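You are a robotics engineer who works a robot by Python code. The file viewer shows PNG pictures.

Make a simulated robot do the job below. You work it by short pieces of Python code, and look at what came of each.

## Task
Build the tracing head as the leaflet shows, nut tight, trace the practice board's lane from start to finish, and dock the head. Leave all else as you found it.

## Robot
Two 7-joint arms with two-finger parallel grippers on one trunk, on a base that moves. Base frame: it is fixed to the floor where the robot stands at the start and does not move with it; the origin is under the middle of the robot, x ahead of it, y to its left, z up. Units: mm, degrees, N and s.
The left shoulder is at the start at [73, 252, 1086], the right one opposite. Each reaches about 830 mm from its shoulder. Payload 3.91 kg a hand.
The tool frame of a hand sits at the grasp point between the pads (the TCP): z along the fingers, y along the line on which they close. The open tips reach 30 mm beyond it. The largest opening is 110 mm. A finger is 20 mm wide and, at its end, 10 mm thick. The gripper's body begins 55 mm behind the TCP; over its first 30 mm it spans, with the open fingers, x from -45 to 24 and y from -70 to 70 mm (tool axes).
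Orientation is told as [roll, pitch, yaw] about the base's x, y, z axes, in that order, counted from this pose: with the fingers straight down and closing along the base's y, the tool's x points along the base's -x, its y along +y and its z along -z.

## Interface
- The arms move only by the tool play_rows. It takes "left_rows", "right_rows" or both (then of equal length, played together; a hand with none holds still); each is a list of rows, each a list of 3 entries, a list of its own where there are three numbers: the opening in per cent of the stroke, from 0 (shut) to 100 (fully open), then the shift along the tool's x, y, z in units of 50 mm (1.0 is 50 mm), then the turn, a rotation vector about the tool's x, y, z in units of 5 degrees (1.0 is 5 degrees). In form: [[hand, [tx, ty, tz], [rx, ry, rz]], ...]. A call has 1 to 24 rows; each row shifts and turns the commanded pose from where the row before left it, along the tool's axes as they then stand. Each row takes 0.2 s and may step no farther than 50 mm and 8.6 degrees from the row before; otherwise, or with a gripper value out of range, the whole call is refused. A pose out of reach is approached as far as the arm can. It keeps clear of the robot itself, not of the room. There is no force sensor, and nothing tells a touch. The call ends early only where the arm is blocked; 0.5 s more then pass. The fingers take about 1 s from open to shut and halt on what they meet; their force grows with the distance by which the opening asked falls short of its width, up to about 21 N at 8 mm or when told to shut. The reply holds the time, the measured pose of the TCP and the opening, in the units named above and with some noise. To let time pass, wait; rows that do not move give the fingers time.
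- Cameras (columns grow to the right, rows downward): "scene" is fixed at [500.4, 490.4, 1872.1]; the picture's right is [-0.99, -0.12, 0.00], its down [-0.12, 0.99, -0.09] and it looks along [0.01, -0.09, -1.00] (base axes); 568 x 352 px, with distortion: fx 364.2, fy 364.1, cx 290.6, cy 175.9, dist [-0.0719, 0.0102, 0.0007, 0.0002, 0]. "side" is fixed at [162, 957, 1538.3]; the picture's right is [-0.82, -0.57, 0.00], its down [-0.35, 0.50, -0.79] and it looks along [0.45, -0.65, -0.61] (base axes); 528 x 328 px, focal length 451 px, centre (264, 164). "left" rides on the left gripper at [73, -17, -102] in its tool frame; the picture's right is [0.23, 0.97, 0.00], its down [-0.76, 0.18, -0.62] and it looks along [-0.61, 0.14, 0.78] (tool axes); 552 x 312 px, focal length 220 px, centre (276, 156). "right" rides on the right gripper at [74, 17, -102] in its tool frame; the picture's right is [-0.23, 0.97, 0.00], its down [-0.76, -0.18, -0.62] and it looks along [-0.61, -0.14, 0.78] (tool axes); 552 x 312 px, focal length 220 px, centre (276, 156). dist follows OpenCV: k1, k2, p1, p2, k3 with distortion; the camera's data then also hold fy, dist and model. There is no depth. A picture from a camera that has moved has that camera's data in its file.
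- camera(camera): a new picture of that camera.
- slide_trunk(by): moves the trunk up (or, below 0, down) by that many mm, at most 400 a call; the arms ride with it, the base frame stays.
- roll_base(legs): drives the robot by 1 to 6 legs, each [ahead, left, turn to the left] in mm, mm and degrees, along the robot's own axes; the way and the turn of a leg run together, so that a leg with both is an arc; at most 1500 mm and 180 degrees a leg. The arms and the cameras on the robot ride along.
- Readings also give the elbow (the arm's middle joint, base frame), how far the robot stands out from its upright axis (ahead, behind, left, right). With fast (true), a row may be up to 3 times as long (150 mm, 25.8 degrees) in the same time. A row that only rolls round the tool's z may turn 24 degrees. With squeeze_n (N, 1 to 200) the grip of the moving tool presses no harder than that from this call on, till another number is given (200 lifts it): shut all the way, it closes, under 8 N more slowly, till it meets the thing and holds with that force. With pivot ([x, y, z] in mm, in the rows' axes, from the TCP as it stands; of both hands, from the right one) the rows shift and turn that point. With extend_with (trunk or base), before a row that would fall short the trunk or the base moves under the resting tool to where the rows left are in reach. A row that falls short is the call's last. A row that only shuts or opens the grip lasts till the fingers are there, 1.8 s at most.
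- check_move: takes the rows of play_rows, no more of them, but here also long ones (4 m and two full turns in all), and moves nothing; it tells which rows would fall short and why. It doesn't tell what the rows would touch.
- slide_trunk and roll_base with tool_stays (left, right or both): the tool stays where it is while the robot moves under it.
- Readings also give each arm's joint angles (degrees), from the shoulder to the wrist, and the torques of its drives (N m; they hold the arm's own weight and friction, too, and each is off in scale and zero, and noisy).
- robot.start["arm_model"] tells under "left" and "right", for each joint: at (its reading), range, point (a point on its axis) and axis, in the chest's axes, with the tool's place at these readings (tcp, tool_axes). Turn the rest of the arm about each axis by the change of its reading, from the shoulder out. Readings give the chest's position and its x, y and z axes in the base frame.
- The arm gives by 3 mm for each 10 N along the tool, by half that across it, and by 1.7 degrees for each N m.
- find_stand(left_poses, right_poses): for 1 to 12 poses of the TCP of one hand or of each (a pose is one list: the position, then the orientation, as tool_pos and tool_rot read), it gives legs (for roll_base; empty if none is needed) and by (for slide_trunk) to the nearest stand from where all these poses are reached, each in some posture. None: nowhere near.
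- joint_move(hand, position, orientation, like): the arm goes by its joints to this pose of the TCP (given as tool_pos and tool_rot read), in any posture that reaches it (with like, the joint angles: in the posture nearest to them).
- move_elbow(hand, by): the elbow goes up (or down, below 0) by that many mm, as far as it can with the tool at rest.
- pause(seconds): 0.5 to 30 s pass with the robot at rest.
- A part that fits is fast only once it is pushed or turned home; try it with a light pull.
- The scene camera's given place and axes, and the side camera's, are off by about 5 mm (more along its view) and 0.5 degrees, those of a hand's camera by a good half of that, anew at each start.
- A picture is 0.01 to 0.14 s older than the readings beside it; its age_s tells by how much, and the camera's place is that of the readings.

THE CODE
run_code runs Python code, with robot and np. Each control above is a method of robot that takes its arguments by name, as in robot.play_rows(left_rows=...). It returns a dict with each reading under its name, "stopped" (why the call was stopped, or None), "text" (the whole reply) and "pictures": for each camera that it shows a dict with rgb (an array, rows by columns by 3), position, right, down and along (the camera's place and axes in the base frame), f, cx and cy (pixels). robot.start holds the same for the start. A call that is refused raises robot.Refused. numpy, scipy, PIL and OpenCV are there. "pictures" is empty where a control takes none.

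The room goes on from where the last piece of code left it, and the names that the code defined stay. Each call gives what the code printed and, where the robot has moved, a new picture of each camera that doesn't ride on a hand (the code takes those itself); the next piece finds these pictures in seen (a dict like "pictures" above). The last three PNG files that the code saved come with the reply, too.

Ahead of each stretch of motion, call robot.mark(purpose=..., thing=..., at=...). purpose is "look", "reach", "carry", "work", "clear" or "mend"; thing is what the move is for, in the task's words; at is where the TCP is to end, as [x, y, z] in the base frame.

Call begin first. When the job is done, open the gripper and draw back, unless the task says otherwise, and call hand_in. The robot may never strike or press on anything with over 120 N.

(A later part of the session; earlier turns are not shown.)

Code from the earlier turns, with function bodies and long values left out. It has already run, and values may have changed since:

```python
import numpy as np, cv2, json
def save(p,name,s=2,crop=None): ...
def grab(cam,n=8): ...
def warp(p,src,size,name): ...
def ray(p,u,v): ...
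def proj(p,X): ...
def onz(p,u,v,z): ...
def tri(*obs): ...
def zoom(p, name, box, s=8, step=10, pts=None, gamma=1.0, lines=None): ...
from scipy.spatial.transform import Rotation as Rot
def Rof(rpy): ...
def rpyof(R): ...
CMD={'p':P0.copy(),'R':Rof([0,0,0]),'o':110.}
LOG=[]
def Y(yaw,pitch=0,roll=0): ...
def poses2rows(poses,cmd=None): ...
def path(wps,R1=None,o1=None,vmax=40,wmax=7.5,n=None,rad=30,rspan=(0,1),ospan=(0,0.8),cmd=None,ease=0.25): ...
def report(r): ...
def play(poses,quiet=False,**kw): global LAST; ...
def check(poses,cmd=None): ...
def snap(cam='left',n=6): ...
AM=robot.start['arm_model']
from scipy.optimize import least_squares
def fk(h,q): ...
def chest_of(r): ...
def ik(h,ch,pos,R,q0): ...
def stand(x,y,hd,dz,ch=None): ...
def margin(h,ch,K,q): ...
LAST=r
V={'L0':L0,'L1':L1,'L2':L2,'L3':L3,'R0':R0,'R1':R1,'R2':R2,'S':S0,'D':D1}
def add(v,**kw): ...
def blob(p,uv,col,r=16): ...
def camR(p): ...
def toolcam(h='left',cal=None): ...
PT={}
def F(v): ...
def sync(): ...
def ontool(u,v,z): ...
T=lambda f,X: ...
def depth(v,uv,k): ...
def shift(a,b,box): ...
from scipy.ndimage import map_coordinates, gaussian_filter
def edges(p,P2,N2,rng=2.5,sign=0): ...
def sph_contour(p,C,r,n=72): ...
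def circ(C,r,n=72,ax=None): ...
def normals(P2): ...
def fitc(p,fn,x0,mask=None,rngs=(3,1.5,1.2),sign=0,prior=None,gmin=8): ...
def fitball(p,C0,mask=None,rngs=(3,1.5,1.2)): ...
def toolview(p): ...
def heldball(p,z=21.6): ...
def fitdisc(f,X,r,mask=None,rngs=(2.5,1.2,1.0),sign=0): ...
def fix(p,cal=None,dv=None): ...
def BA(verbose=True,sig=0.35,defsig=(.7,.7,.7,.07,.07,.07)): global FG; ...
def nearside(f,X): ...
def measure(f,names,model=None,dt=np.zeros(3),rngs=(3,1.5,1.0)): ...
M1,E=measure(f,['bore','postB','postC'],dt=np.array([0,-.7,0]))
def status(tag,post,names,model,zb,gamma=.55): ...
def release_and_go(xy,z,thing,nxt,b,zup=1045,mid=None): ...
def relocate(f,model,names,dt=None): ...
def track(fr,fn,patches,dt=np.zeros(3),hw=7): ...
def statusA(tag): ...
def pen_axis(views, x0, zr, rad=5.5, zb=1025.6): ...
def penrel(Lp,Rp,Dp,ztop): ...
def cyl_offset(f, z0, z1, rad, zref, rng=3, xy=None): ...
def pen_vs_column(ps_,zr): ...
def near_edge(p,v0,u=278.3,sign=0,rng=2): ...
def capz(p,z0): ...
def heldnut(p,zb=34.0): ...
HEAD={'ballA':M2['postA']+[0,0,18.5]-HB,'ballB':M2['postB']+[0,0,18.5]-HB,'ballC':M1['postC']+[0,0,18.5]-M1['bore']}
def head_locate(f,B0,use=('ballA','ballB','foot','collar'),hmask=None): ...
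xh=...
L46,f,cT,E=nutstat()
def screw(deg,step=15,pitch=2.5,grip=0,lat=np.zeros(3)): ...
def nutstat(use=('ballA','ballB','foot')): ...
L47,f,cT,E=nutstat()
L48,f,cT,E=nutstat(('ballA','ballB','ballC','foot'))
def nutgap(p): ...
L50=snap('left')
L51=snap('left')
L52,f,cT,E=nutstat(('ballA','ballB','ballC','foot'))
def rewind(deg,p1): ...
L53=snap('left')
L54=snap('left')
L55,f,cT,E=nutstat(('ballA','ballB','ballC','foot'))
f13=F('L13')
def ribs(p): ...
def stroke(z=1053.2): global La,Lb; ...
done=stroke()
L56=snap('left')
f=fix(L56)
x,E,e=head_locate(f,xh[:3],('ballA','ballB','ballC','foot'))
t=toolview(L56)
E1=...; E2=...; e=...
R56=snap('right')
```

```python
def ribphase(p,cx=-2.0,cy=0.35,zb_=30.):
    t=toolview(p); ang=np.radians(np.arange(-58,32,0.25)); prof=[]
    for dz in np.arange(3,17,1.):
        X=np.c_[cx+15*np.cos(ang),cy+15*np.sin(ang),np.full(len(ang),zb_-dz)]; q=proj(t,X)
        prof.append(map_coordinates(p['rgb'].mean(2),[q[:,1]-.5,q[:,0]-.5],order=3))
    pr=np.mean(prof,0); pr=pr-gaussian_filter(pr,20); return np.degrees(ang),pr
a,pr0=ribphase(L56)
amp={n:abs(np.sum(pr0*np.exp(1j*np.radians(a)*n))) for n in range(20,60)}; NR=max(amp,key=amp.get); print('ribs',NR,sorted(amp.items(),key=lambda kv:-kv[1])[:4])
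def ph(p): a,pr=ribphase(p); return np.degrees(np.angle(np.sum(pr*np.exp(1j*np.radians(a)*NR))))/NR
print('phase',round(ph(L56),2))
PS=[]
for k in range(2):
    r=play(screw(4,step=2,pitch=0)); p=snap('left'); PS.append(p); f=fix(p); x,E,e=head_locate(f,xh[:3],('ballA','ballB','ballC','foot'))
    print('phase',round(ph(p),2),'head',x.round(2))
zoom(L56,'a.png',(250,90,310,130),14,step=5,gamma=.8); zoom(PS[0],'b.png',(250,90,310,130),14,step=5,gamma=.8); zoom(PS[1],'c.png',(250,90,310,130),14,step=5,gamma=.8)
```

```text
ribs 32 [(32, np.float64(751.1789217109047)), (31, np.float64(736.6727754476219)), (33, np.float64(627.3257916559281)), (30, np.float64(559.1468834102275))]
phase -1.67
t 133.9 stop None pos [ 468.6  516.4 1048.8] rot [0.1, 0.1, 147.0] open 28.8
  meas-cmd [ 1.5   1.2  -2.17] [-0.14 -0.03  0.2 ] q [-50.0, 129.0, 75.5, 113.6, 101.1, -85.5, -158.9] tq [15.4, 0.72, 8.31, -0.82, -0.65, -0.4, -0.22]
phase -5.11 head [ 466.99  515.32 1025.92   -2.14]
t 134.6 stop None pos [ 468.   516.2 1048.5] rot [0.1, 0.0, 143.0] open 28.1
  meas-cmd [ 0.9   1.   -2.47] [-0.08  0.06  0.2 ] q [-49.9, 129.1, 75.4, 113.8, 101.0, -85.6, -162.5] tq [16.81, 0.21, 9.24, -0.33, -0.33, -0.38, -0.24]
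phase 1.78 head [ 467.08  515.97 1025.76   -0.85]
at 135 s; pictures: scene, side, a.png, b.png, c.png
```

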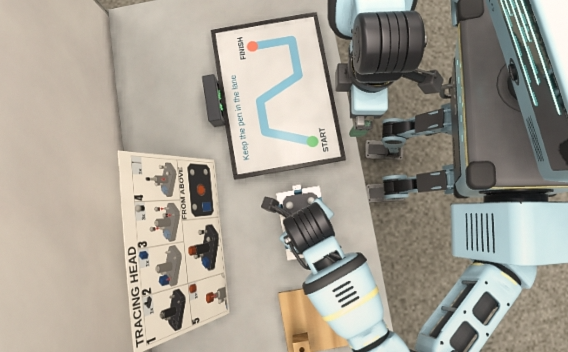

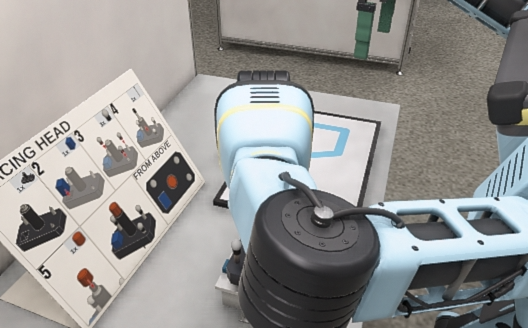

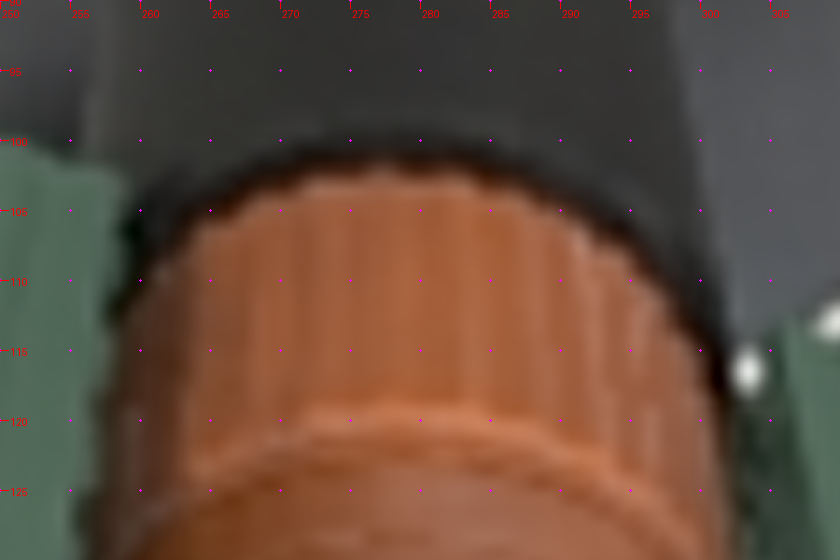

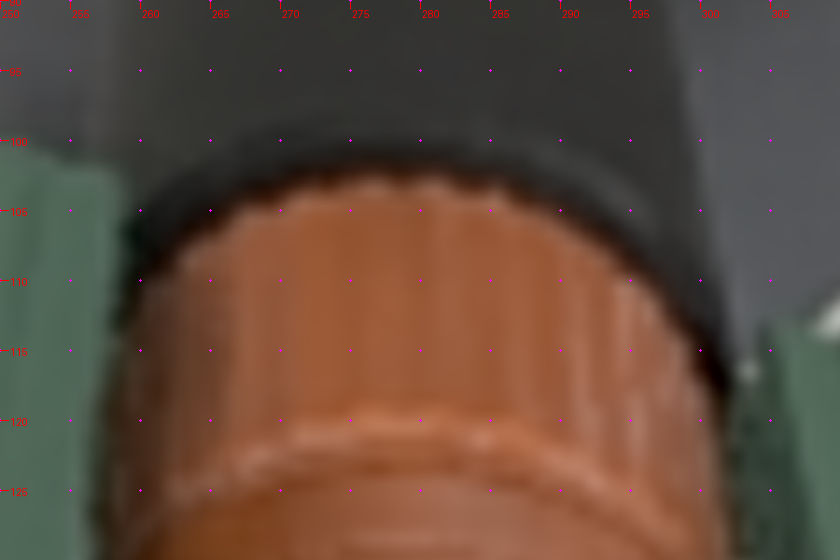

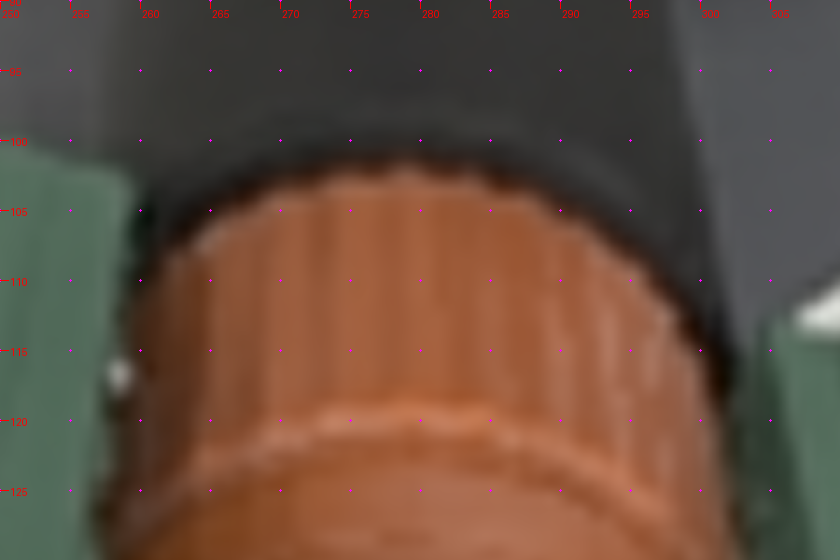

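```python
# board rectified from the scene, side and hand pictures
ZB=PT['start'][2]; print({k:PT[k].round(1) for k in('start','finish','bd1','bd2','bd3','bd4')})
def rect(f,z,x0=370,x1=800,y0=-100,y1=420,s=2):
    xs,ys=np.meshgrid(np.arange(x0,x1,1/s),np.arange(y0,y1,1/s)); q=proj(f,np.c_[xs.ravel(),ys.ravel(),np.full(xs.size,z)])
    return cv2.remap(f['rgb'].astype(np.float32),(q[:,0]-.5).reshape(xs.shape).astype(np.float32),(q[:,1]-.5).reshape(xs.shape).astype(np.float32),cv2.INTER_CUBIC)
def lanefit(f,L0_,z):
    def samples(Lx):
        P=[];N=[]
        for a,b in zip(Lx[:-1],Lx[1:]):
            d=b-a; l=np.linalg.norm(d); n=np.array([-d[1],d[0]])/l
            for t in np.linspace(22/l,1-22/l,14): P.append(a+t*d); N.append(n)
        return np.array(P),np.array(N)
    x=np.r_[np.ravel(L0_[1:-1]),11.]; full=lambda x:np.vstack([L0_[0],x[:-1].reshape(-1,2),L0_[-1]])
    blue=dict(f); a=f['rgb']; blue['rgb']=np.repeat((a[...,2]-a[...,0])[...,None],3,2)
    for rng in(3,1.5):
        P,N=samples(full(x)); W=[];S=[];G=[]
        for sg in(1,-1):
            q=proj(f,np.c_[P+sg*x[-1]*N,np.full(len(P),z)]); q2=proj(f,np.c_[P+sg*(x[-1]+1)*N,np.full(len(P),z)]); n=(q2-q)/np.linalg.norm(q2-q,axis=1)[:,None]
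            E,g=edges(blue,q,n,rng,-1); W.append(np.array([onz(f,*e,z)[:2] for e in E])); G.append(g>10)
        def res(x):
            P,N=samples(full(x)); return np.r_[(np.sum((W[0]-P)*N,1)-x[-1])*G[0],(np.sum((W[1]-P)*N,1)+x[-1])*G[1],1e-3*(x[:-1]-np.ravel(L0_[1:-1]))]
        x=least_squares(res,x,loss='cauchy').x
    return full(x),x[-1]
fs=F('S'); Lin=np.array([onz(fs,*uv,ZB)[:2] for uv in[(312.5,141.4),(265.3,132),(260.2,101),(298.3,75.2),(292,39.8),(252.4,46.3)]])
LN=[]
for v in('S','D','R2','R1'):
    Lx,w=lanefit(F(v),np.vstack([PT['start'][:2],Lin[1:-1],PT['finish'][:2]]),ZB); print(v,Lx.round(1).tolist(),round(w,1)); LN.append(Lx)
LANE=np.median(LN,0); print(LANE.round(1))
chB=chest_of(LAST); bx_,by_,bh_=LAST['robot x, y, heading']; Zi=Rot.from_euler('z',-bh_,degrees=True).as_matrix(); ch0=(Zi@(chB[0]-[bx_,by_,0]),Zi@chB[1])
Rk=[(467,515,1120,106.8),(467,515,993,106.8),(467,515,1080,106.8)]+[(x,y,992,106.8) for x,y in LANE]
for st in [(51,226,6.5,0),(45,296,14.5,0),(40,290,16.5,0),(51,290,6.5,0),(50,270,16.5,0)]:
    ch=stand(*st,ch=ch0); Z=Rot.from_euler('z',st[2],degrees=True).as_matrix()[:2,:2]
    print(st,'knee clear',round(410-np.array([.953,.304])@(np.array(st[:2])+Z@[170,170])),margin('right',ch,Rk,np.array(LAST['right_joint angles'])))
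```

```text
{'start': array([465.6, 287.8, 870.1]), 'finish': array([669.3,  28.7, 870.6]), 'bd1': array([382.5, 321.3, 872.5]), 'bd2': array([661.7, 403.9, 870. ]), 'bd3': array([783. ,   0.1, 871.1]), 'bd4': array([502.8, -81.6, 874.3])}
S [[465.6, 287.8], [600.1, 276.5], [626.2, 189.0], [526.7, 101.8], [557.7, -3.8], [669.3, 28.7]] 11.9
D [[465.6, 287.8], [599.7, 275.8], [625.9, 188.0], [526.2, 102.2], [558.2, -5.2], [669.3, 28.7]] 11.6
R2 [[465.6, 287.8], [600.4, 276.2], [626.6, 188.7], [527.0, 101.2], [558.5, -4.5], [669.3, 28.7]] 11.9
R1 [[465.6, 287.8], [601.1, 276.2], [626.9, 188.2], [527.4, 101.2], [559.4, -4.8], [669.3, 28.7]] 12.0
[[465.6 287.8]
 [600.2 276.2]
 [626.4 188.5]
 [526.9 101.5]
 [558.4  -4.7]
 [669.3  28.7]]
(51, 226, 6.5, 0) knee clear 93 [(0, 7, 118), (0, 7, 106), (0, 7, 113), (0, 7, 66), (0, 7, 139), (0, 3, 146), (0, 3, 107), (0, 3, 151), (0, 3, 187)]
(45, 296, 14.5, 0) knee clear 98 [(0, 7, 76), (0, 7, 68), (0, 7, 73), (0, 7, 54), (0, 3, 123), (0, 3, 144), (0, 7, 122), (0, 7, 185), (0, 3, 210)]
(40, 290, 16.5, 0) knee clear 110 [(0, 7, 75), (0, 7, 67), (0, 7, 72), (0, 7, 52), (0, 3, 122), (0, 3, 143), (0, 3, 121), (0, 7, 184), (0, 7, 210)]
(51, 290, 6.5, 0) knee clear 73 [(0, 7, 98), (0, 7, 88), (0, 7, 95), (0, 7, 68), (0, 7, 135), (0, 3, 150), (0, 3, 123), (0, 3, 178), (0, 3, 206)]
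(50, 270, 16.5, 0) knee clear 107 [(0, 7, 74), (0, 7, 66), (0, 7, 71), (0, 7, 44), (0, 7, 117), (0, 3, 135), (0, 7, 109), (0, 7, 170), (0, 7, 199)]
at 135 s; pictures: none, as the robot has not moved
```

```python
import inspect
ps=snap('scene'); pd=snap('side'); pr=snap('right')
save(ps,'a.png',2); save(pd,'b.png',2); save(pr,'c.png',2)
print({k:np.round(v,1) for k,v in PT.items()})
print(LANE, ZB)
print([ (n,np.array(AM[n]['range']).tolist()) for n in AM])
```

```text
{'ball1': array([345.5, 692. , 886.8]), 'ball2': array([329.5, 744.7, 887.2]), 'ball3': array([313.6, 797.2, 887.4]), 'bat1': array([375. , 775.2, 907.6]), 'bat2': array([359.7, 804.6, 907.7]), 'bat3': array([379.8, 814.7, 908.8]), 'bat4': array([394.8, 785.2, 908.9]), 'batb1': array([374.3, 774.7, 871.7]), 'batb2': array([359.8, 804.3, 869.8]), 'bd1': array([382.5, 321.3, 872.5]), 'bd2': array([661.7, 403.9, 870. ]), 'bd3': array([783. ,   0.1, 871.1]), 'bd4': array([502.8, -81.6, 874.3]), 'bore': array([ 466.6,  513.8, 1025.6]), 'dk1': array([436.8, 412.7, 914. ]), 'dk2': array([386.1, 581.2, 914.4]), 'finish': array([669.3,  28.7, 870.6]), 'hold1': array([421.5, 803.2, 933.5]), 'hold2': array([459.3, 814.4, 933.2]), 'hold3': array([410.4, 841.6, 932.8]), 'holdb1': array([421.5, 803.2, 870.1]), 'holdb3': array([410.1, 841. , 869.5]), 'nut': array([395.4, 728.6, 893.2]), 'pentop': array([ 434. ,  827.6, 1043.7]), 'pk1': array([423.5, 539.3, 941.9]), 'pk2': array([415.9, 562.7, 942.7]), 'pk3': array([449.5, 573. , 942.2]), 'pk4': array([456.4, 549.1, 942.2]), 'postA': array([456.7, 455. , 947.9]), 'postB': array([507.3, 473.5, 964. ]), 'postC': array([482.3, 568.5, 964.2]), 'start': array([465.6, 287.8, 870.1]), 'tray1': array([320.5, 653.5, 868.3]), 'tray2': array([272.1, 815.4, 867.4]), 'tray4': array([510.7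, 710.4, 868.3]), 'dk3': array([496.5, 614.8, 914. ])}
[[465.63129489 287.82486385]
 [600.24518773 276.17250806]
 [626.39625174 188.47643574]
 [526.85802267 101.49369237]
 [558.35599118  -4.66995423]
 [669.31580406  28.73459895]] 870.1343208489878
[('left', [[-66.0, 170.0], [-23.0, 147.0], [-147.0, 147.0], [2.0, 144.0], [-164.0, 164.0], [-115.0, 115.0], [-172.0, 172.0]]), ('right', [[-66.0, 170.0], [-23.0, 147.0], [-147.0, 147.0], [2.0, 144.0], [-164.0, 164.0], [-115.0, 115.0], [-172.0, 172.0]])]
at 135 s; pictures: a.png, b.png, c.png
```

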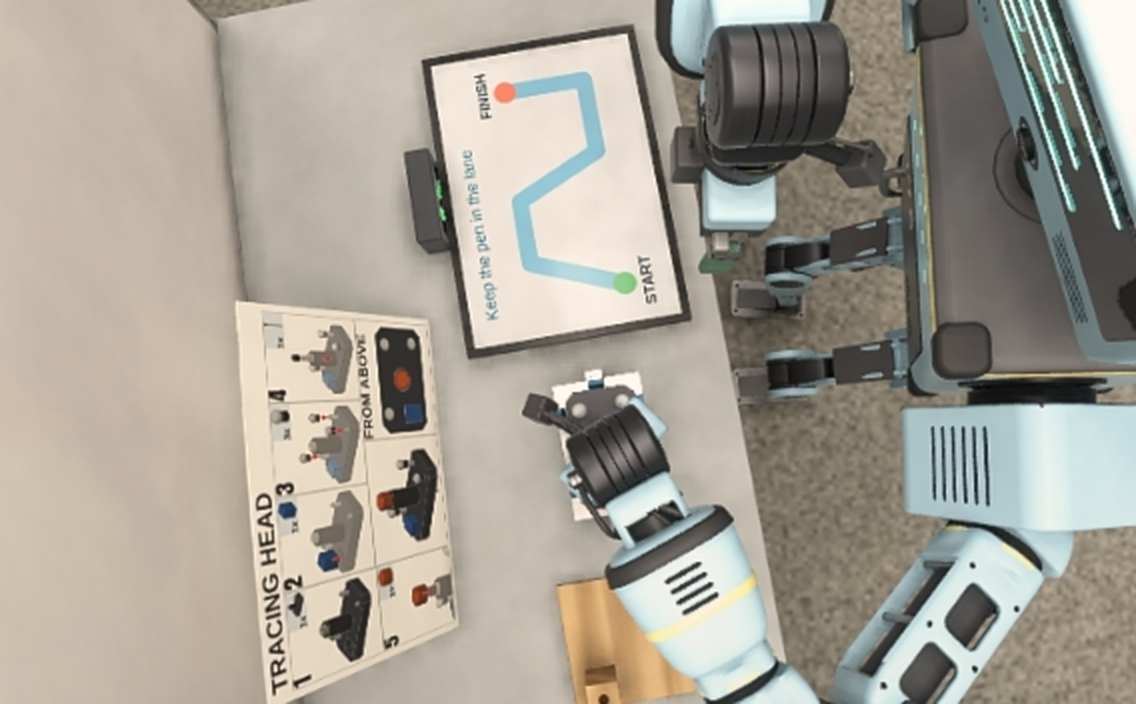

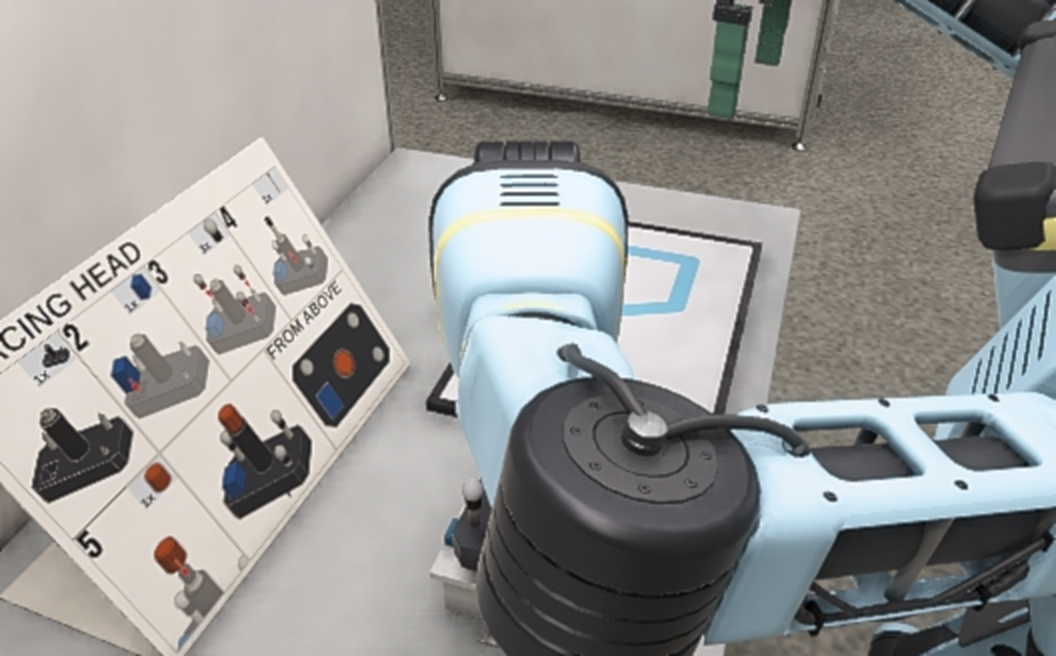

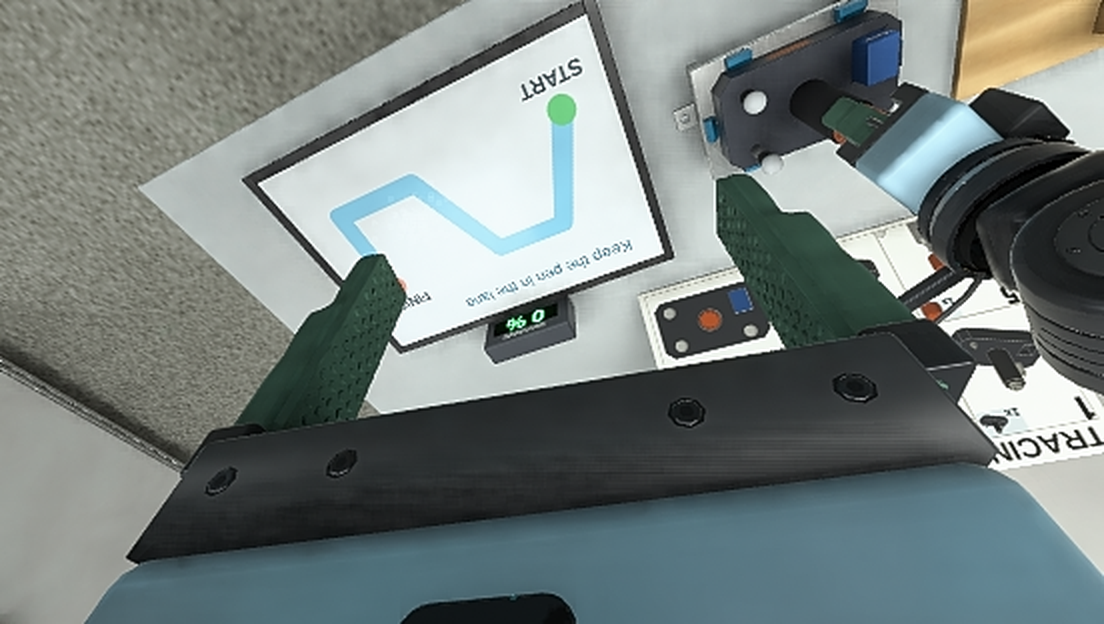

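```python
chN=chest_of(LAST); print(chN, ch0)
qL=np.array(LAST['left_joint angles']); qR=np.array(LAST['right_joint angles'])
def K_(yawd,yaws):
    K=[(467,515,1075,yawd),(467,515,994,yawd),(467,515,1075,yawd),(466,400,1075,(yawd+yaws[0])/2)]
    K+=[(*LANE[i],994,yaws[i]) for i in range(6)]
    K+=[(*LANE[5],1050,yaws[5])]
    return K
def chain(h,ch,K,q):
    rg=np.array(AM[h]['range']); out=[];Q=[]
    for k in K:
        q2,e,el=ik(h,ch,np.array(k[:3]),Y(k[3]),q)
        m=np.minimum(q2-rg[:,0],rg[:,1]-q2)
        out.append((round(float(m.min())),int(m.argmin())+1,round(e))); Q.append(q2)
        if e<1:q=q2
    return out,np.array(Q)
for dz in (0,-100):
  ch=(chN[0]+[0,0,dz],chN[1])
  print('dz',dz)
  for yd in(-163.2,-73.2,16.8):
    q=qL.copy(); q[6]=yd+52
    print('L',yd,chain('left',ch,K_(yd,[yd]*6),q)[0])
  for yd in(-73.2,16.8):
    q=qR.copy(); q[6]=-86-(yd-6.5)
    print('R',yd,chain('right',ch,K_(yd,[yd]*6),q)[0])
```

```text
(array([  80.7,  231.3, 1194.7]), array([[ 0.9268, -0.1123,  0.3583],
       [ 0.1049,  0.9937,  0.0403],
       [-0.3605,  0.0003,  0.9327]])) (array([  29.9216671 ,    2.02579321, 1194.7       ]), array([[ 0.93271741,  0.00091191,  0.36055889],
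       [-0.00069105,  1.00002507, -0.00051977],
       [-0.3605    ,  0.0003    ,  0.9327    ]]))
dz 0
L -163.2 [(15, 2, 0), (13, 2, 0), (14, 2, 0), (0, 2, 0), (0, 2, 80), (0, 2, 137), (0, 1, 213), (0, 2, 248), (0, 2, 345), (0, 2, 354), (0, 2, 353)]
L -73.2 [(14, 2, 0), (13, 2, 0), (14, 2, 0), (0, 2, 0), (0, 2, 80), (0, 2, 137), (0, 1, 213), (0, 2, 248), (0, 2, 345), (0, 2, 354), (0, 2, 353)]
L 16.8 [(14, 2, 0), (13, 2, 0), (14, 2, 0), (0, 2, 0), (0, 2, 80), (0, 2, 137), (0, 1, 213), (0, 2, 248), (0, 2, 345), (0, 2, 354), (0, 2, 353)]
R -73.2 [(0, 2, 35), (0, 2, 33), (0, 2, 35), (15, 2, 0), (34, 2, 0), (31, 2, 0), (32, 6, 0), (32, 6, 0), (30, 6, 0), (30, 6, 0), (27, 6, 0)]
R 16.8 [(0, 2, 35), (0, 2, 33), (0, 2, 35), (15, 2, 0), (34, 2, 0), (31, 2, 0), (31, 6, 0), (32, 6, 0), (29, 6, 0), (19, 7, 0), (18, 7, 0)]
dz -100
L -163.2 [(13, 2, 0), (14, 2, 0), (13, 2, 0), (0, 2, 2), (0, 2, 81), (0, 2, 140), (0, 2, 215), (0, 2, 248), (0, 2, 344), (0, 2, 354), (0, 2, 357)]
L -73.2 [(13, 2, 0), (14, 2, 0), (13, 2, 0), (0, 2, 2), (0, 2, 81), (0, 2, 140), (0, 2, 215), (0, 2, 248), (0, 2, 344), (0, 2, 354), (0, 2, 357)]
L 16.8 [(13, 2, 0), (14, 2, 0), (13, 2, 0), (0, 2, 2), (0, 2, 81), (0, 2, 140), (0, 2, 215), (0, 2, 248), (0, 2, 344), (0, 2, 354), (0, 2, 357)]
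R -73.2 [(0, 2, 45), (0, 2, 37), (0, 2, 45), (13, 2, 0), (30, 6, 0), (27, 6, 0), (26, 6, 0), (26, 6, 0), (22, 6, 0), (24, 6, 0), (20, 6, 0)]
R 16.8 [(0, 2, 45), (0, 2, 37), (0, 2, 45), (14, 2, 0), (30, 6, 0), (26, 6, 0), (25, 6, 0), (25, 6, 0), (21, 6, 0), (17, 7, 0), (15, 7, 0)]
at 135 s; pictures: none, as the robot has not moved
```

```python
def after(leg,b=(51.2,225.9,6.5)):
    a,l,t=leg; h=np.radians(b[2]+t/2); s=np.sinc(np.radians(t)/2/np.pi)
    return (b[0]+s*(a*np.cos(h)-l*np.sin(h)), b[1]+s*(a*np.sin(h)+l*np.cos(h)), b[2]+t)
for leg in([0,0,15],[0,0,20],[0,40,10],[0,70,10],[0,90,10],[0,60,13],[0,120,0],[0,150,0]):
    b=after(leg); ch=stand(*b,0,ch0); q=qR.copy(); q[6]=-10
    m,Q=chain('right',ch,K_(-73.2,[-73.2]*6),q)
    print(leg,np.round(b,1),m); print('    dock q',Q[1].round(),'finish q',Q[9].round())
pl=snap('left'); save(pl,'a.png',2)
print([(k,V[k]['cam'],V[k].get('open')) for k in V])
```

```text
[0, 0, 15] [ 51.2 225.9  21.5] [(13, 2, 0), (13, 2, 0), (13, 2, 0), (31, 6, 0), (28, 4, 0), (32, 6, 0), (31, 6, 0), (19, 4, 0), (24, 4, 0), (28, 6, 0), (23, 6, 0)]
    dock q [116. -10. -98.  63. -82.  85. -13.] finish q [116.  64. -97.  94. -88.  87. -56.]
[0, 0, 20] [ 51.2 225.9  26.5] [(20, 2, 0), (21, 2, 0), (20, 2, 0), (31, 6, 0), (23, 4, 0), (32, 6, 0), (30, 6, 0), (15, 4, 0), (20, 4, 0), (26, 6, 0), (20, 6, 0)]
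    dock q [117.  -2. -99.  71. -81.  83.  -8.] finish q [113.  73. -93.  99. -90.  89. -54.]
[0, 40, 10] [ 43.2 265.   16.5] [(14, 2, 0), (14, 2, 0), (14, 2, 0), (31, 6, 0), (29, 4, 0), (32, 6, 0), (31, 6, 0), (24, 4, 0), (26, 6, 0), (28, 6, 0), (24, 6, 0)]
    dock q [116.  -9. -98.  67. -82.  84. -15.] finish q [116.  59. -98.  86. -87.  87. -63.]
[0, 70, 10] [ 37.3 294.4  16.5] [(19, 2, 0), (20, 2, 0), (19, 2, 0), (31, 6, 0), (26, 4, 0), (32, 6, 0), (31, 6, 0), (24, 4, 0), (26, 6, 0), (28, 6, 0), (23, 6, 0)]
    dock q [117.  -3. -99.  75. -81.  83. -13.] finish q [116.  61. -97.  84. -87.  87. -67.]
[0, 90, 10] [ 33.3 314.   16.5] [(23, 2, 0), (23, 2, 0), (23, 2, 0), (31, 6, 0), (24, 4, 0), (32, 6, 0), (30, 6, 0), (25, 4, 0), (25, 6, 0), (28, 6, 0), (23, 6, 0)]
    dock q [ 118.    0. -100.   79.  -81.   82.  -13.] finish q [116.  62. -97.  82. -88.  87. -70.]
[0, 60, 13] [ 37.7 284.2  19.5] [(22, 2, 0), (22, 2, 0), (22, 2, 0), (31, 6, 0), (24, 4, 0), (32, 6, 0), (30, 6, 0), (22, 4, 0), (25, 6, 0), (27, 6, 0), (22, 6, 0)]
    dock q [118.  -1. -99.  76. -81.  82. -11.] finish q [115.  65. -96.  88. -88.  88. -65.]
[0, 120, 0] [ 37.6 345.1   6.5] [(15, 2, 0), (16, 2, 0), (15, 2, 0), (31, 6, 0), (30, 4, 0), (32, 6, 0), (31, 6, 0), (29, 6, 0), (27, 6, 0), (29, 6, 0), (25, 6, 0)]
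    dock q [117.  -7. -98.  75. -82.  83. -18.] finish q [116.  47. -99.  69. -85.  86. -78.]
[0, 150, 0] [ 34.2 374.9   6.5] [(21, 2, 0), (21, 2, 0), (21, 2, 0), (31, 6, 0), (27, 4, 0), (32, 6, 0), (31, 6, 0), (28, 6, 0), (27, 6, 0), (29, 6, 0), (24, 6, 0)]
    dock q [118.  -2. -99.  82. -82.  82. -18.] finish q [116.  49. -99.  67. -85.  86. -83.]
[('L0', 'left', 110), ('L1', 'left', 110.0), ('L2', 'left', 110.0), ('L3', 'left', 55.5), ('R0', 'right', 110), ('R1', 'right', 110.1), ('R2', 'right', 110.1), ('S', 'scene', 110), ('D', 'side', 110.0), ('L4', 'left', 52.7), ('L6', 'left', 33.0), ('L11', 'left', 36.2), ('L13', 'left', 16.6), ('L5', 'left', 33.0), ('L12', 'left', 16.6), ('L18', 'left', 35.9), ('L19', 'left', 16.5), ('L20', 'left', 16.5), ('L25', 'left', 36.5), ('L27', 'left', 16.6), ('L32', 'left', 34.3), ('L34', 'left', 14.6), ('L42', 'left', 47.4)]
at 135 s; pictures: a.png
```

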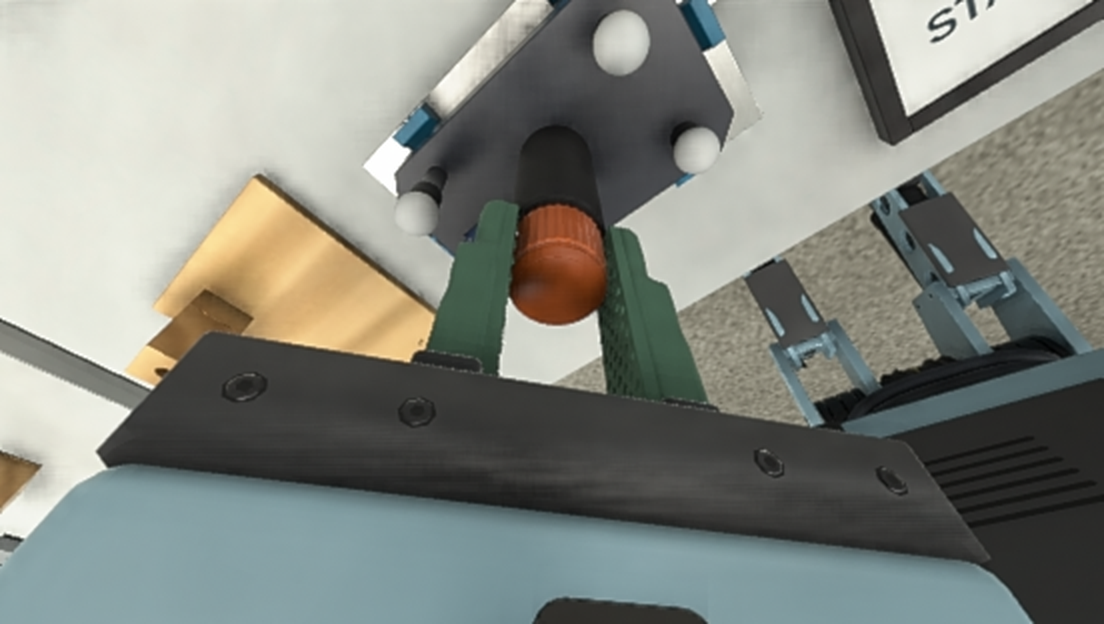

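```python
LEG=[0,70,10]; b1=after(LEG); b0=(51.2,225.9,6.5); ch1=stand(*b1,0,ch0)
Zd=Rot.from_euler('z',-LEG[2],degrees=True).as_matrix()
pre=lambda p,R:(Zd@(np.array(p,float)-[b1[0],b1[1],0])+[b0[0],b0[1],0],Zd@R)
def tilt(yaw,t,az):
    a=np.radians(az); return Rot.from_rotvec(np.radians(t)*np.array([np.sin(a),-np.cos(a),0])).as_matrix()@Y(yaw)
KEY={'dock':(467,515,915),'nut':(467,515,1043),'start':(466,288,870),'c1':(600,276,870),'c4':(558,-5,870),'finish':(669,29,870),'disp':(725,188,900)}
tc=toolcam('left'); sc_=fix(pd)['position']
def segd(a,b,c,d):
    s=np.linspace(0,1,30)[:,None]; A=a+(b-a)*s; C=c+(d-c)*np.linspace(0,1,120)[:,None]
    return np.linalg.norm(A[:,None]-C[None],axis=2).min()
for p,yaw,t,az in [((380,700,1090),-90,35,-70),((400,700,1090),-100,35,-65),((330,690,1060),-90,40,-60),((300,680,1060),-85,40,-55),((480,740,1100),-100,35,-80),((270,640,1050),-75,40,-45)]:
    R=tilt(yaw,t,az); p=np.array(p,float)
    px={k:proj(tc,R.T@(np.array(X)-p))[0].round().astype(int).tolist() for k,X in KEY.items()}
    q=qL.copy(); q[6]=yaw+42; q2,e,el=ik('left',ch1,p,R,q); rg=np.array(AM['left']['range']); pts=[ch1[0]+ch1[1]@x for x in fk('left',q2)[2]]
    occ=[round(min(segd(p,pts[5],sc_,np.array(KEY[k],float)),segd(pts[5],el,sc_,np.array(KEY[k],float)),segd(el,pts[1],sc_,np.array(KEY[k],float)))) for k in('dock','start','disp')]
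    print(p,yaw,t,az,px,'\n   q',q2.round(),'err',round(e,1),'elbow',el.round(),'wrist',pts[5].round(),'side-view clearance',occ,'pre',pre(p,R)[0].round(), 'turn',np.degrees(Rot.from_matrix(CMD['R'].T@pre(p,R)[1]).as_rotvec()).round())
save(V['L0'],'a.png',1)
```

```text
[ 380.  700. 1090.] -90 35 -70 {'dock': [293, 86], 'nut': [300, 159], 'start': [264, 121], 'c1': [309, 125], 'c4': [272, 154], 'finish': [301, 152], 'disp': [334, 146]} 
   q [-30. 111.  53. 109. 132. -65. -78.] err 0.0 elbow [  43.  876. 1262.] wrist [ 343.  802. 1246.] side-view clearance [49, 106, 124] pre [ 459.  566. 1090.] turn [ -41.   -8. -113.]
[ 400.  700. 1090.] -100 35 -65 {'dock': [281, 86], 'nut': [300, 158], 'start': [265, 126], 'c1': [311, 121], 'c4': [282, 157], 'finish': [311, 149], 'disp': [342, 137]} 
   q [-32. 113.  54. 108. 130. -62. -89.] err 0.0 elbow [  55.  874. 1266.] wrist [ 354.  799. 1246.] side-view clearance [48, 104, 123] pre [ 479.  562. 1090.] turn [ -40.   -1. -103.]
[ 330.  690. 1060.] -90 40 -60 {'dock': [309, 87], 'nut': [327, 162], 'start': [268, 119], 'c1': [311, 119], 'c4': [271, 149], 'finish': [300, 143], 'disp': [334, 136]} 
   q [-18.  97.  39. 124. 123. -57. -77.] err 0.0 elbow [ -27.  882. 1220.] wrist [ 269.  796. 1206.] side-view clearance [69, 119, 167] pre [ 408.  565. 1060.] turn [ -48.   -1. -112.]
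[ 300.  680. 1060.] -85 40 -55 {'dock': [315, 88], 'nut': [334, 162], 'start': [266, 120], 'c1': [307, 121], 'c4': [263, 150], 'finish': [292, 146], 'disp': [327, 138]} 
   q [ -7.  87.  33. 132. 114. -62. -66.] err 0.0 elbow [ -61.  878. 1176.] wrist [ 230.  780. 1206.] side-view clearance [88, 117, 179] pre [ 377.  560. 1060.] turn [ -48.    1. -116.]
[ 480.  740. 1100.] -100 35 -80 {'dock': [253, 90], 'nut': [256, 160], 'start': [254, 123], 'c1': [300, 123], 'c4': [277, 153], 'finish': [306, 149], 'disp': [333, 142]} 
   q [-47. 129.  66.  76. 139. -79. -99.] err 0.0 elbow [ 153.  845. 1264.] wrist [ 461.  847. 1256.] side-view clearance [68, 115, 141] pre [ 565.  588. 1100.] turn [ -39.  -11. -103.]
[ 270.  640. 1050.] -75 40 -45 {'dock': [322, 91], 'nut': [341, 167], 'start': [256, 122], 'c1': [295, 126], 'c4': [243, 154], 'finish': [272, 151], 'disp': [310, 145]} 
   q [-32.  83.  57. 144. 102. -57. -46.] err 9.2 elbow [ -83.  871. 1166.] wrist [ 191.  734. 1196.] side-view clearance [117, 125, 204] pre [ 340.  526. 1050.] turn [ -50.    5. -126.]
at 135 s; pictures: a.png
```

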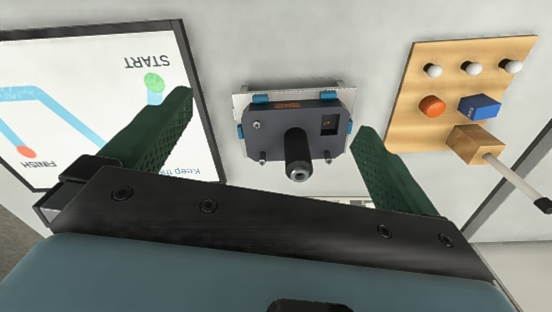

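```python
E=np.array([r['left_elbow'] for c,r in LOG]); i=np.argsort(-E[:,1])[:4]; print(E[i])
PP=np.array([330,700,1090.]); RP=tilt(-90,35,-62)
px={k:proj(tc,RP.T@(np.array(X)-PP))[0].round().astype(int).tolist() for k,X in KEY.items()}; print(px)
q=qL.copy(); q[6]=-60; q2,e,el=ik('left',ch1,PP,RP,q); print(q2.round(),e,el.round())
p_,R_=pre(PP,RP); print(p_.round(),rpyof(R_).round(1))
# release, rise, then turn and lean back on the way
c0=dict(CMD); rel=[(CMD['p'].copy(),CMD['R'],42)]
c1=dict(p=CMD['p'].copy(),R=CMD['R'],o=42)
W=path([CMD['p']+[0,0,55],p_+[5,-10,25],p_],R_,110,cmd=c1,n=20,rad=35,rspan=(0.12,1),ospan=(0.3,0.95),ease=0.15)
def tipclear(W):
    out=[]
    for p,R,o in W:
        P=np.array([p+R@[x,s*(o/2+y),z] for x in(-10,10) for s in(-1,1) for y in(0,12) for z in(30,10,-10)])
        r=np.linalg.norm(P[:,:2]-[467,515],axis=1); d=np.hypot(np.maximum(r-14.5,0),np.maximum(P[:,2]-1043,0)); out.append(round(float(d.min())))
    return out
print(tipclear(W)); rows=poses2rows(rel+W); print([round(np.linalg.norm(r[2])*5,1) for r in rows],[round(np.linalg.norm(r[1])*50,1) for r in rows])
check(rel+W)
```

```text
[[  95.7  815.8 1232.9]
 [ 100.   815.5 1241.9]
 [ 120.1  815.3 1217.1]
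 [  98.3  814.7 1240.5]]
{'dock': [308, 89], 'nut': [324, 158], 'start': [272, 125], 'c1': [314, 126], 'c4': [275, 157], 'finish': [303, 153], 'disp': [337, 145]}
[-18. 100.  45. 121. 124. -65. -74.] 0.0006553683294204133 [ -18.  881. 1235.]
[ 410.  574. 1090.] [  18.2  -30.4 -105. ]
[9, 9, 9, 8, 8, 12, 18, 25, 31, 39, 47, 50, 51, 52, 51, 49, 46, 45, 45, 45]
[np.float64(0.0), np.float64(0.0), np.float64(0.0), np.float64(0.0), np.float64(3.7), np.float64(8.0), np.float64(8.0), np.float64(8.0), np.float64(8.0), np.float64(8.0), np.float64(8.0), np.float64(8.0), np.float64(8.0), np.float64(8.0), np.float64(8.0), np.float64(8.0), np.float64(8.0), np.float64(8.0), np.float64(6.7), np.float64(4.0), np.float64(1.3)] [np.float64(0.0), np.float64(1.3), np.float64(4.0), np.float64(6.6), np.float64(8.0), np.float64(7.9), np.float64(7.9), np.float64(7.9), np.float64(7.9), np.float64(7.9), np.float64(7.9), np.float64(7.9), np.float64(8.0), np.float64(7.9), np.float64(7.9), np.float64(7.9), np.float64(7.9), np.float64(7.9), np.float64(6.6), np.float64(4.0), np.float64(1.3)]
every row is in reach
at 135 s; pictures: scene, side
```

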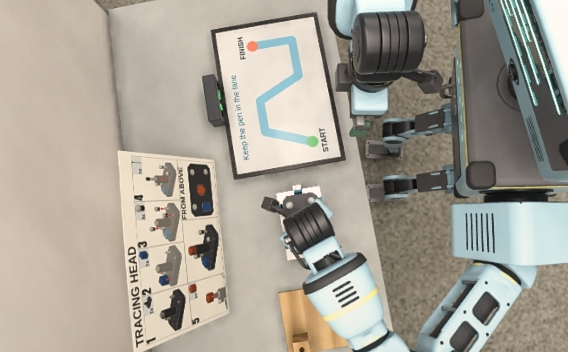

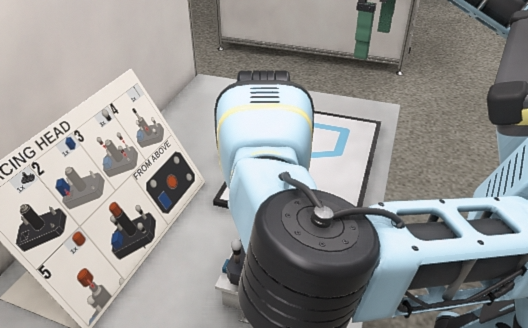

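```python
cands=[(k,v) for k,v in list(globals().items()) if isinstance(v,dict) and 'rgb' in v and v.get('cam')=='left' and 'position' in v]+[(k,V[k]) for k in V if V[k]['cam']=='left']
res_=[]
for k,p in cands:
    X=np.array([[x,y,z] for (x,y) in((162,957),(0,930)) for z in range(0,1300,100)],float)
    z=(X-p['position'])@p['along']; q=proj(p,X); ok=(z>0)&(q[:,0]>0)&(q[:,0]<552)&(q[:,1]>0)&(q[:,1]<190)
    res_.append((ok.sum(),k,p,q[ok]))
res_.sort(key=lambda t:-t[0]); print([(a,b) for a,b,_,_ in res_[:8]])
for (n,k,p,q),nm in zip(res_[:2],('a.png','b.png')):
    zoom(p,nm,(0,0,552,312),2,1000,pts=q)
```

```text
[(np.int64(14), 'L52'), (np.int64(14), 'L55'), (np.int64(13), 'pl'), (np.int64(13), 'f'), (np.int64(13), 'L42'), (np.int64(13), 'L43'), (np.int64(13), 'L44'), (np.int64(13), 'L45')]
at 135 s; pictures: a.png, b.png
```

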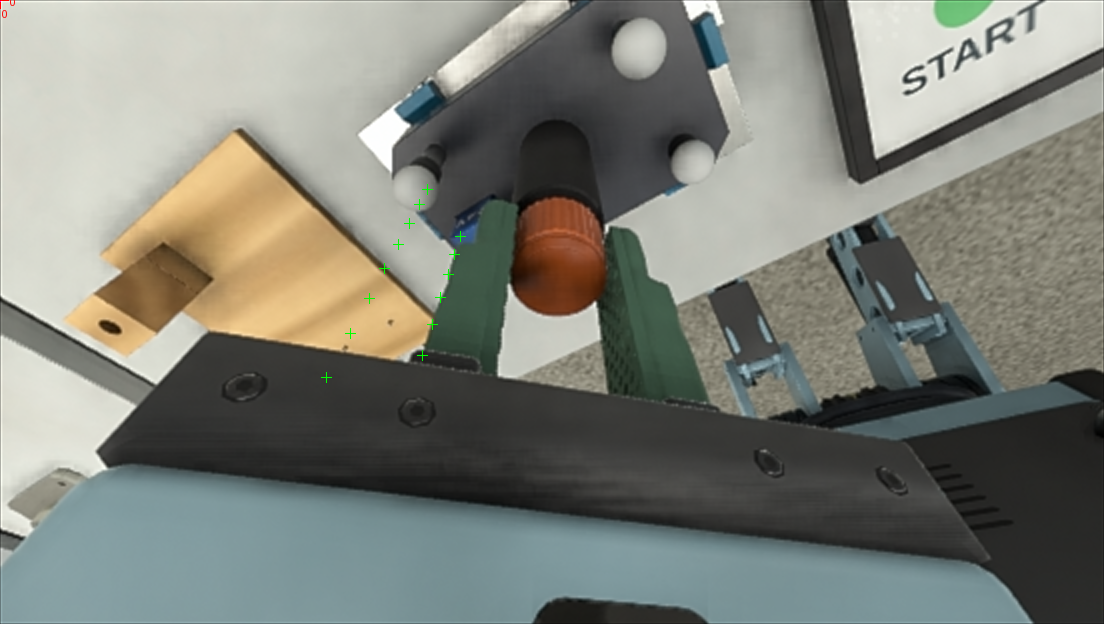

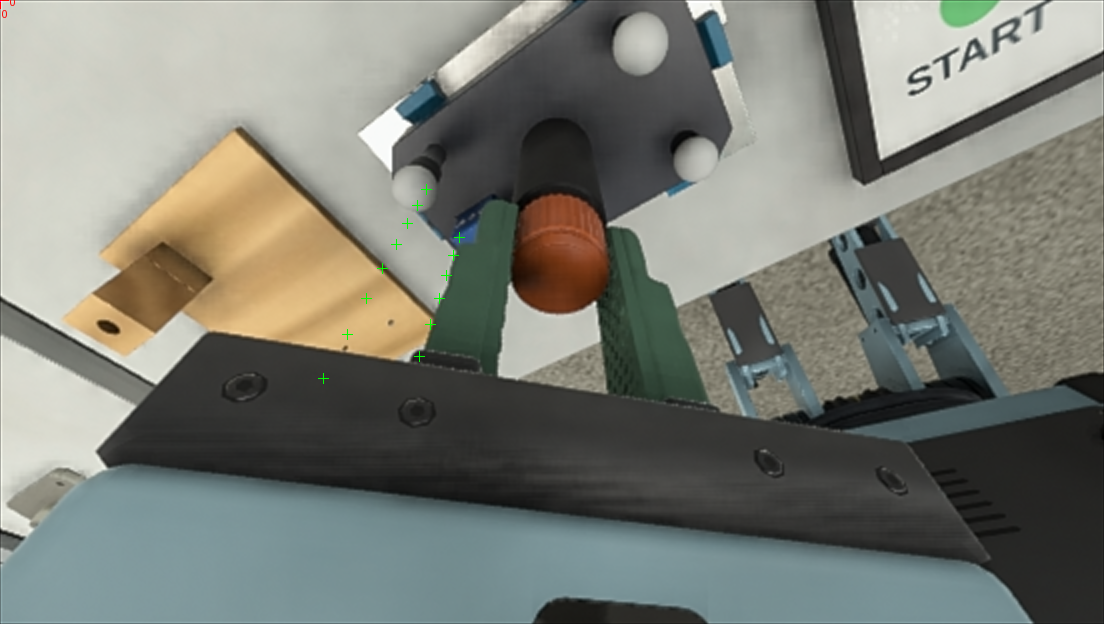

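```python
robot.mark(purpose='clear',thing='nut',at=[float(x) for x in p_.round()])
r=play(rel+W)
print(r['text'])
L60=snap('left'); R60=snap('right'); save(L60,'a.png',2); save(R60,'b.png',2)
```

```text
t 139.5 stop None pos [ 410.5  575.7 1089. ] rot [18.2, -30.5, -104.9] open 110.1
  meas-cmd [ 0.58  1.2  -1.  ] [-0.07  0.02  0.09] q [-39.0, 97.5, 68.3, 121.6, 120.6, -68.2, -71.2] tq [10.2, 4.87, 8.97, 0.54, 0.27, 0.46, -0.02]
time: 139.5
left_tool_pos: [410.5, 575.7, 1089.0]
left_tool_rot: [18.2, -30.5, -104.9]
left_opening: 110.1
left_joint angles: [-39.0, 97.5, 68.3, 121.6, 120.6, -68.2, -71.2]
left_joint torques: [10.2, 4.87, 8.97, 0.54, 0.27, 0.46, -0.02]
left_elbow: [100.5, 815.5, 1214.0]
right_tool_pos: [411.7, 283.9, 1277.4]
right_tool_rot: [0.0, -0.1, 6.5]
right_opening: 110.1
right_joint angles: [132.5, 5.6, -64.7, 89.0, -66.8, 115.9, -86.4]
right_joint torques: [15.63, 0.6, 7.04, -2.36, -0.22, -0.1, -0.09]
right_elbow: [433.4, 13.1, 1323.0]
left joints allow a turn about the tool's z of: [100.0, -240.0]
trunk travel left (down, up): [-449.0, 65.0]
robot x, y, heading: [51.2, 225.9, 6.5]
stands out: [465.0, 280.0, 648.0, 325.0]
chest position: [80.6, 231.6, 1194.8]
chest axes: [[0.9269, 0.1048, -0.3603], [-0.1123, 0.9937, 0.0], [0.358, 0.0405, 0.9328]]
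at 140 s; pictures: scene, side, a.png, b.png
```

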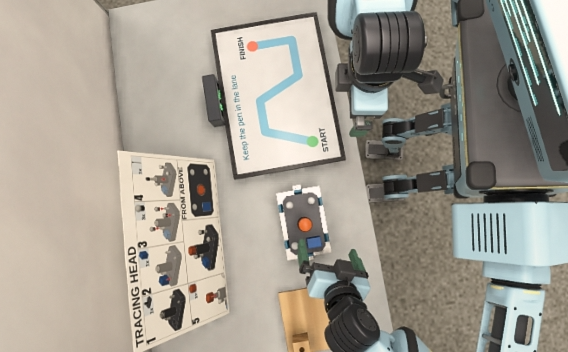

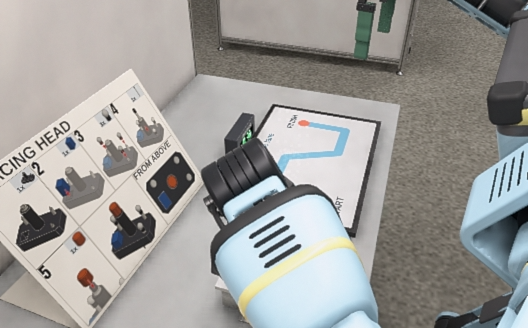

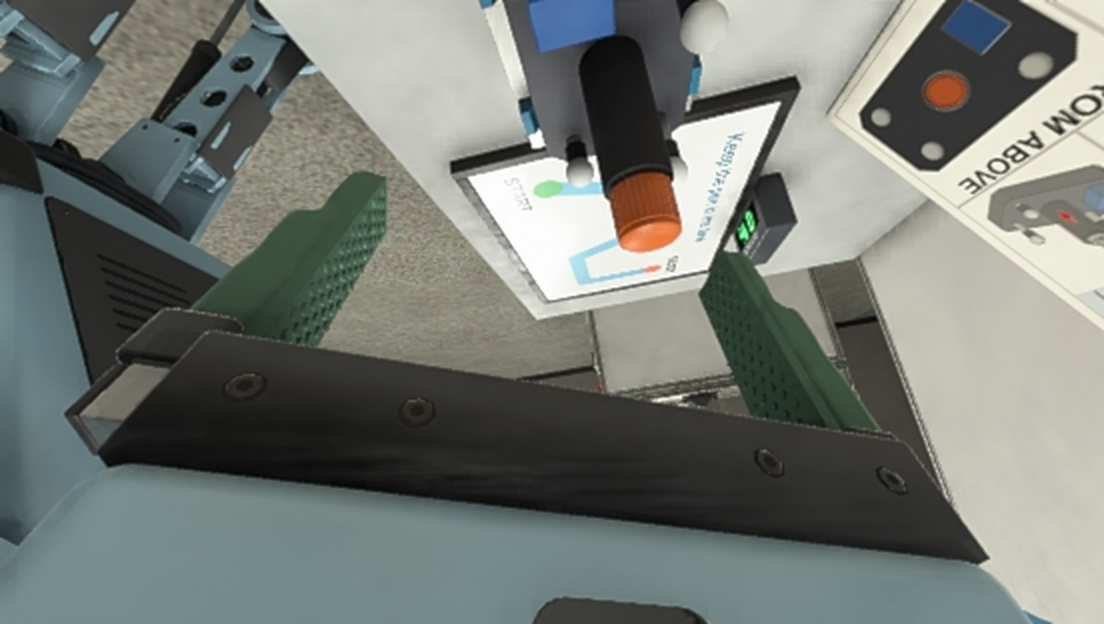

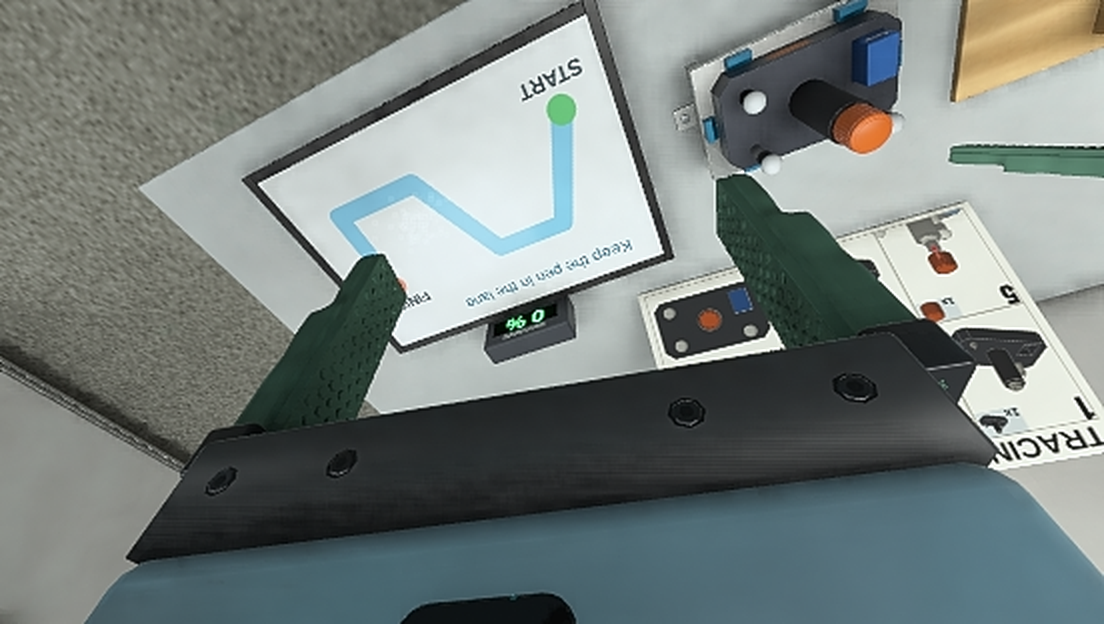

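```python
S60=snap('scene',10); D60=snap('side',8)
zoom(S60,'a.png',(170,150,350,275),6,1000)
zoom(L60,'b.png',(230,0,400,140),6,20)
zoom(R60,'c.png',(325,0,475,100),7,20)
for nm,p in(('L',L60),('R',R60)):
    f=fix(p)
    print(nm,[ (k,proj(f,np.array([467,515,1025.6])+HEAD[k])[0].round(1)) for k in HEAD])
```

```text
L [('ballA', array([290.7,  85.5])), ('ballB', array([337. ,  84.9])), ('ballC', array([350.3,  11.4]))]
R [('ballA', array([377.7,  51.8])), ('ballB', array([386.6,  82.6])), ('ballC', array([446.6,  61.4]))]
at 140 s; pictures: a.png, b.png, c.png
```

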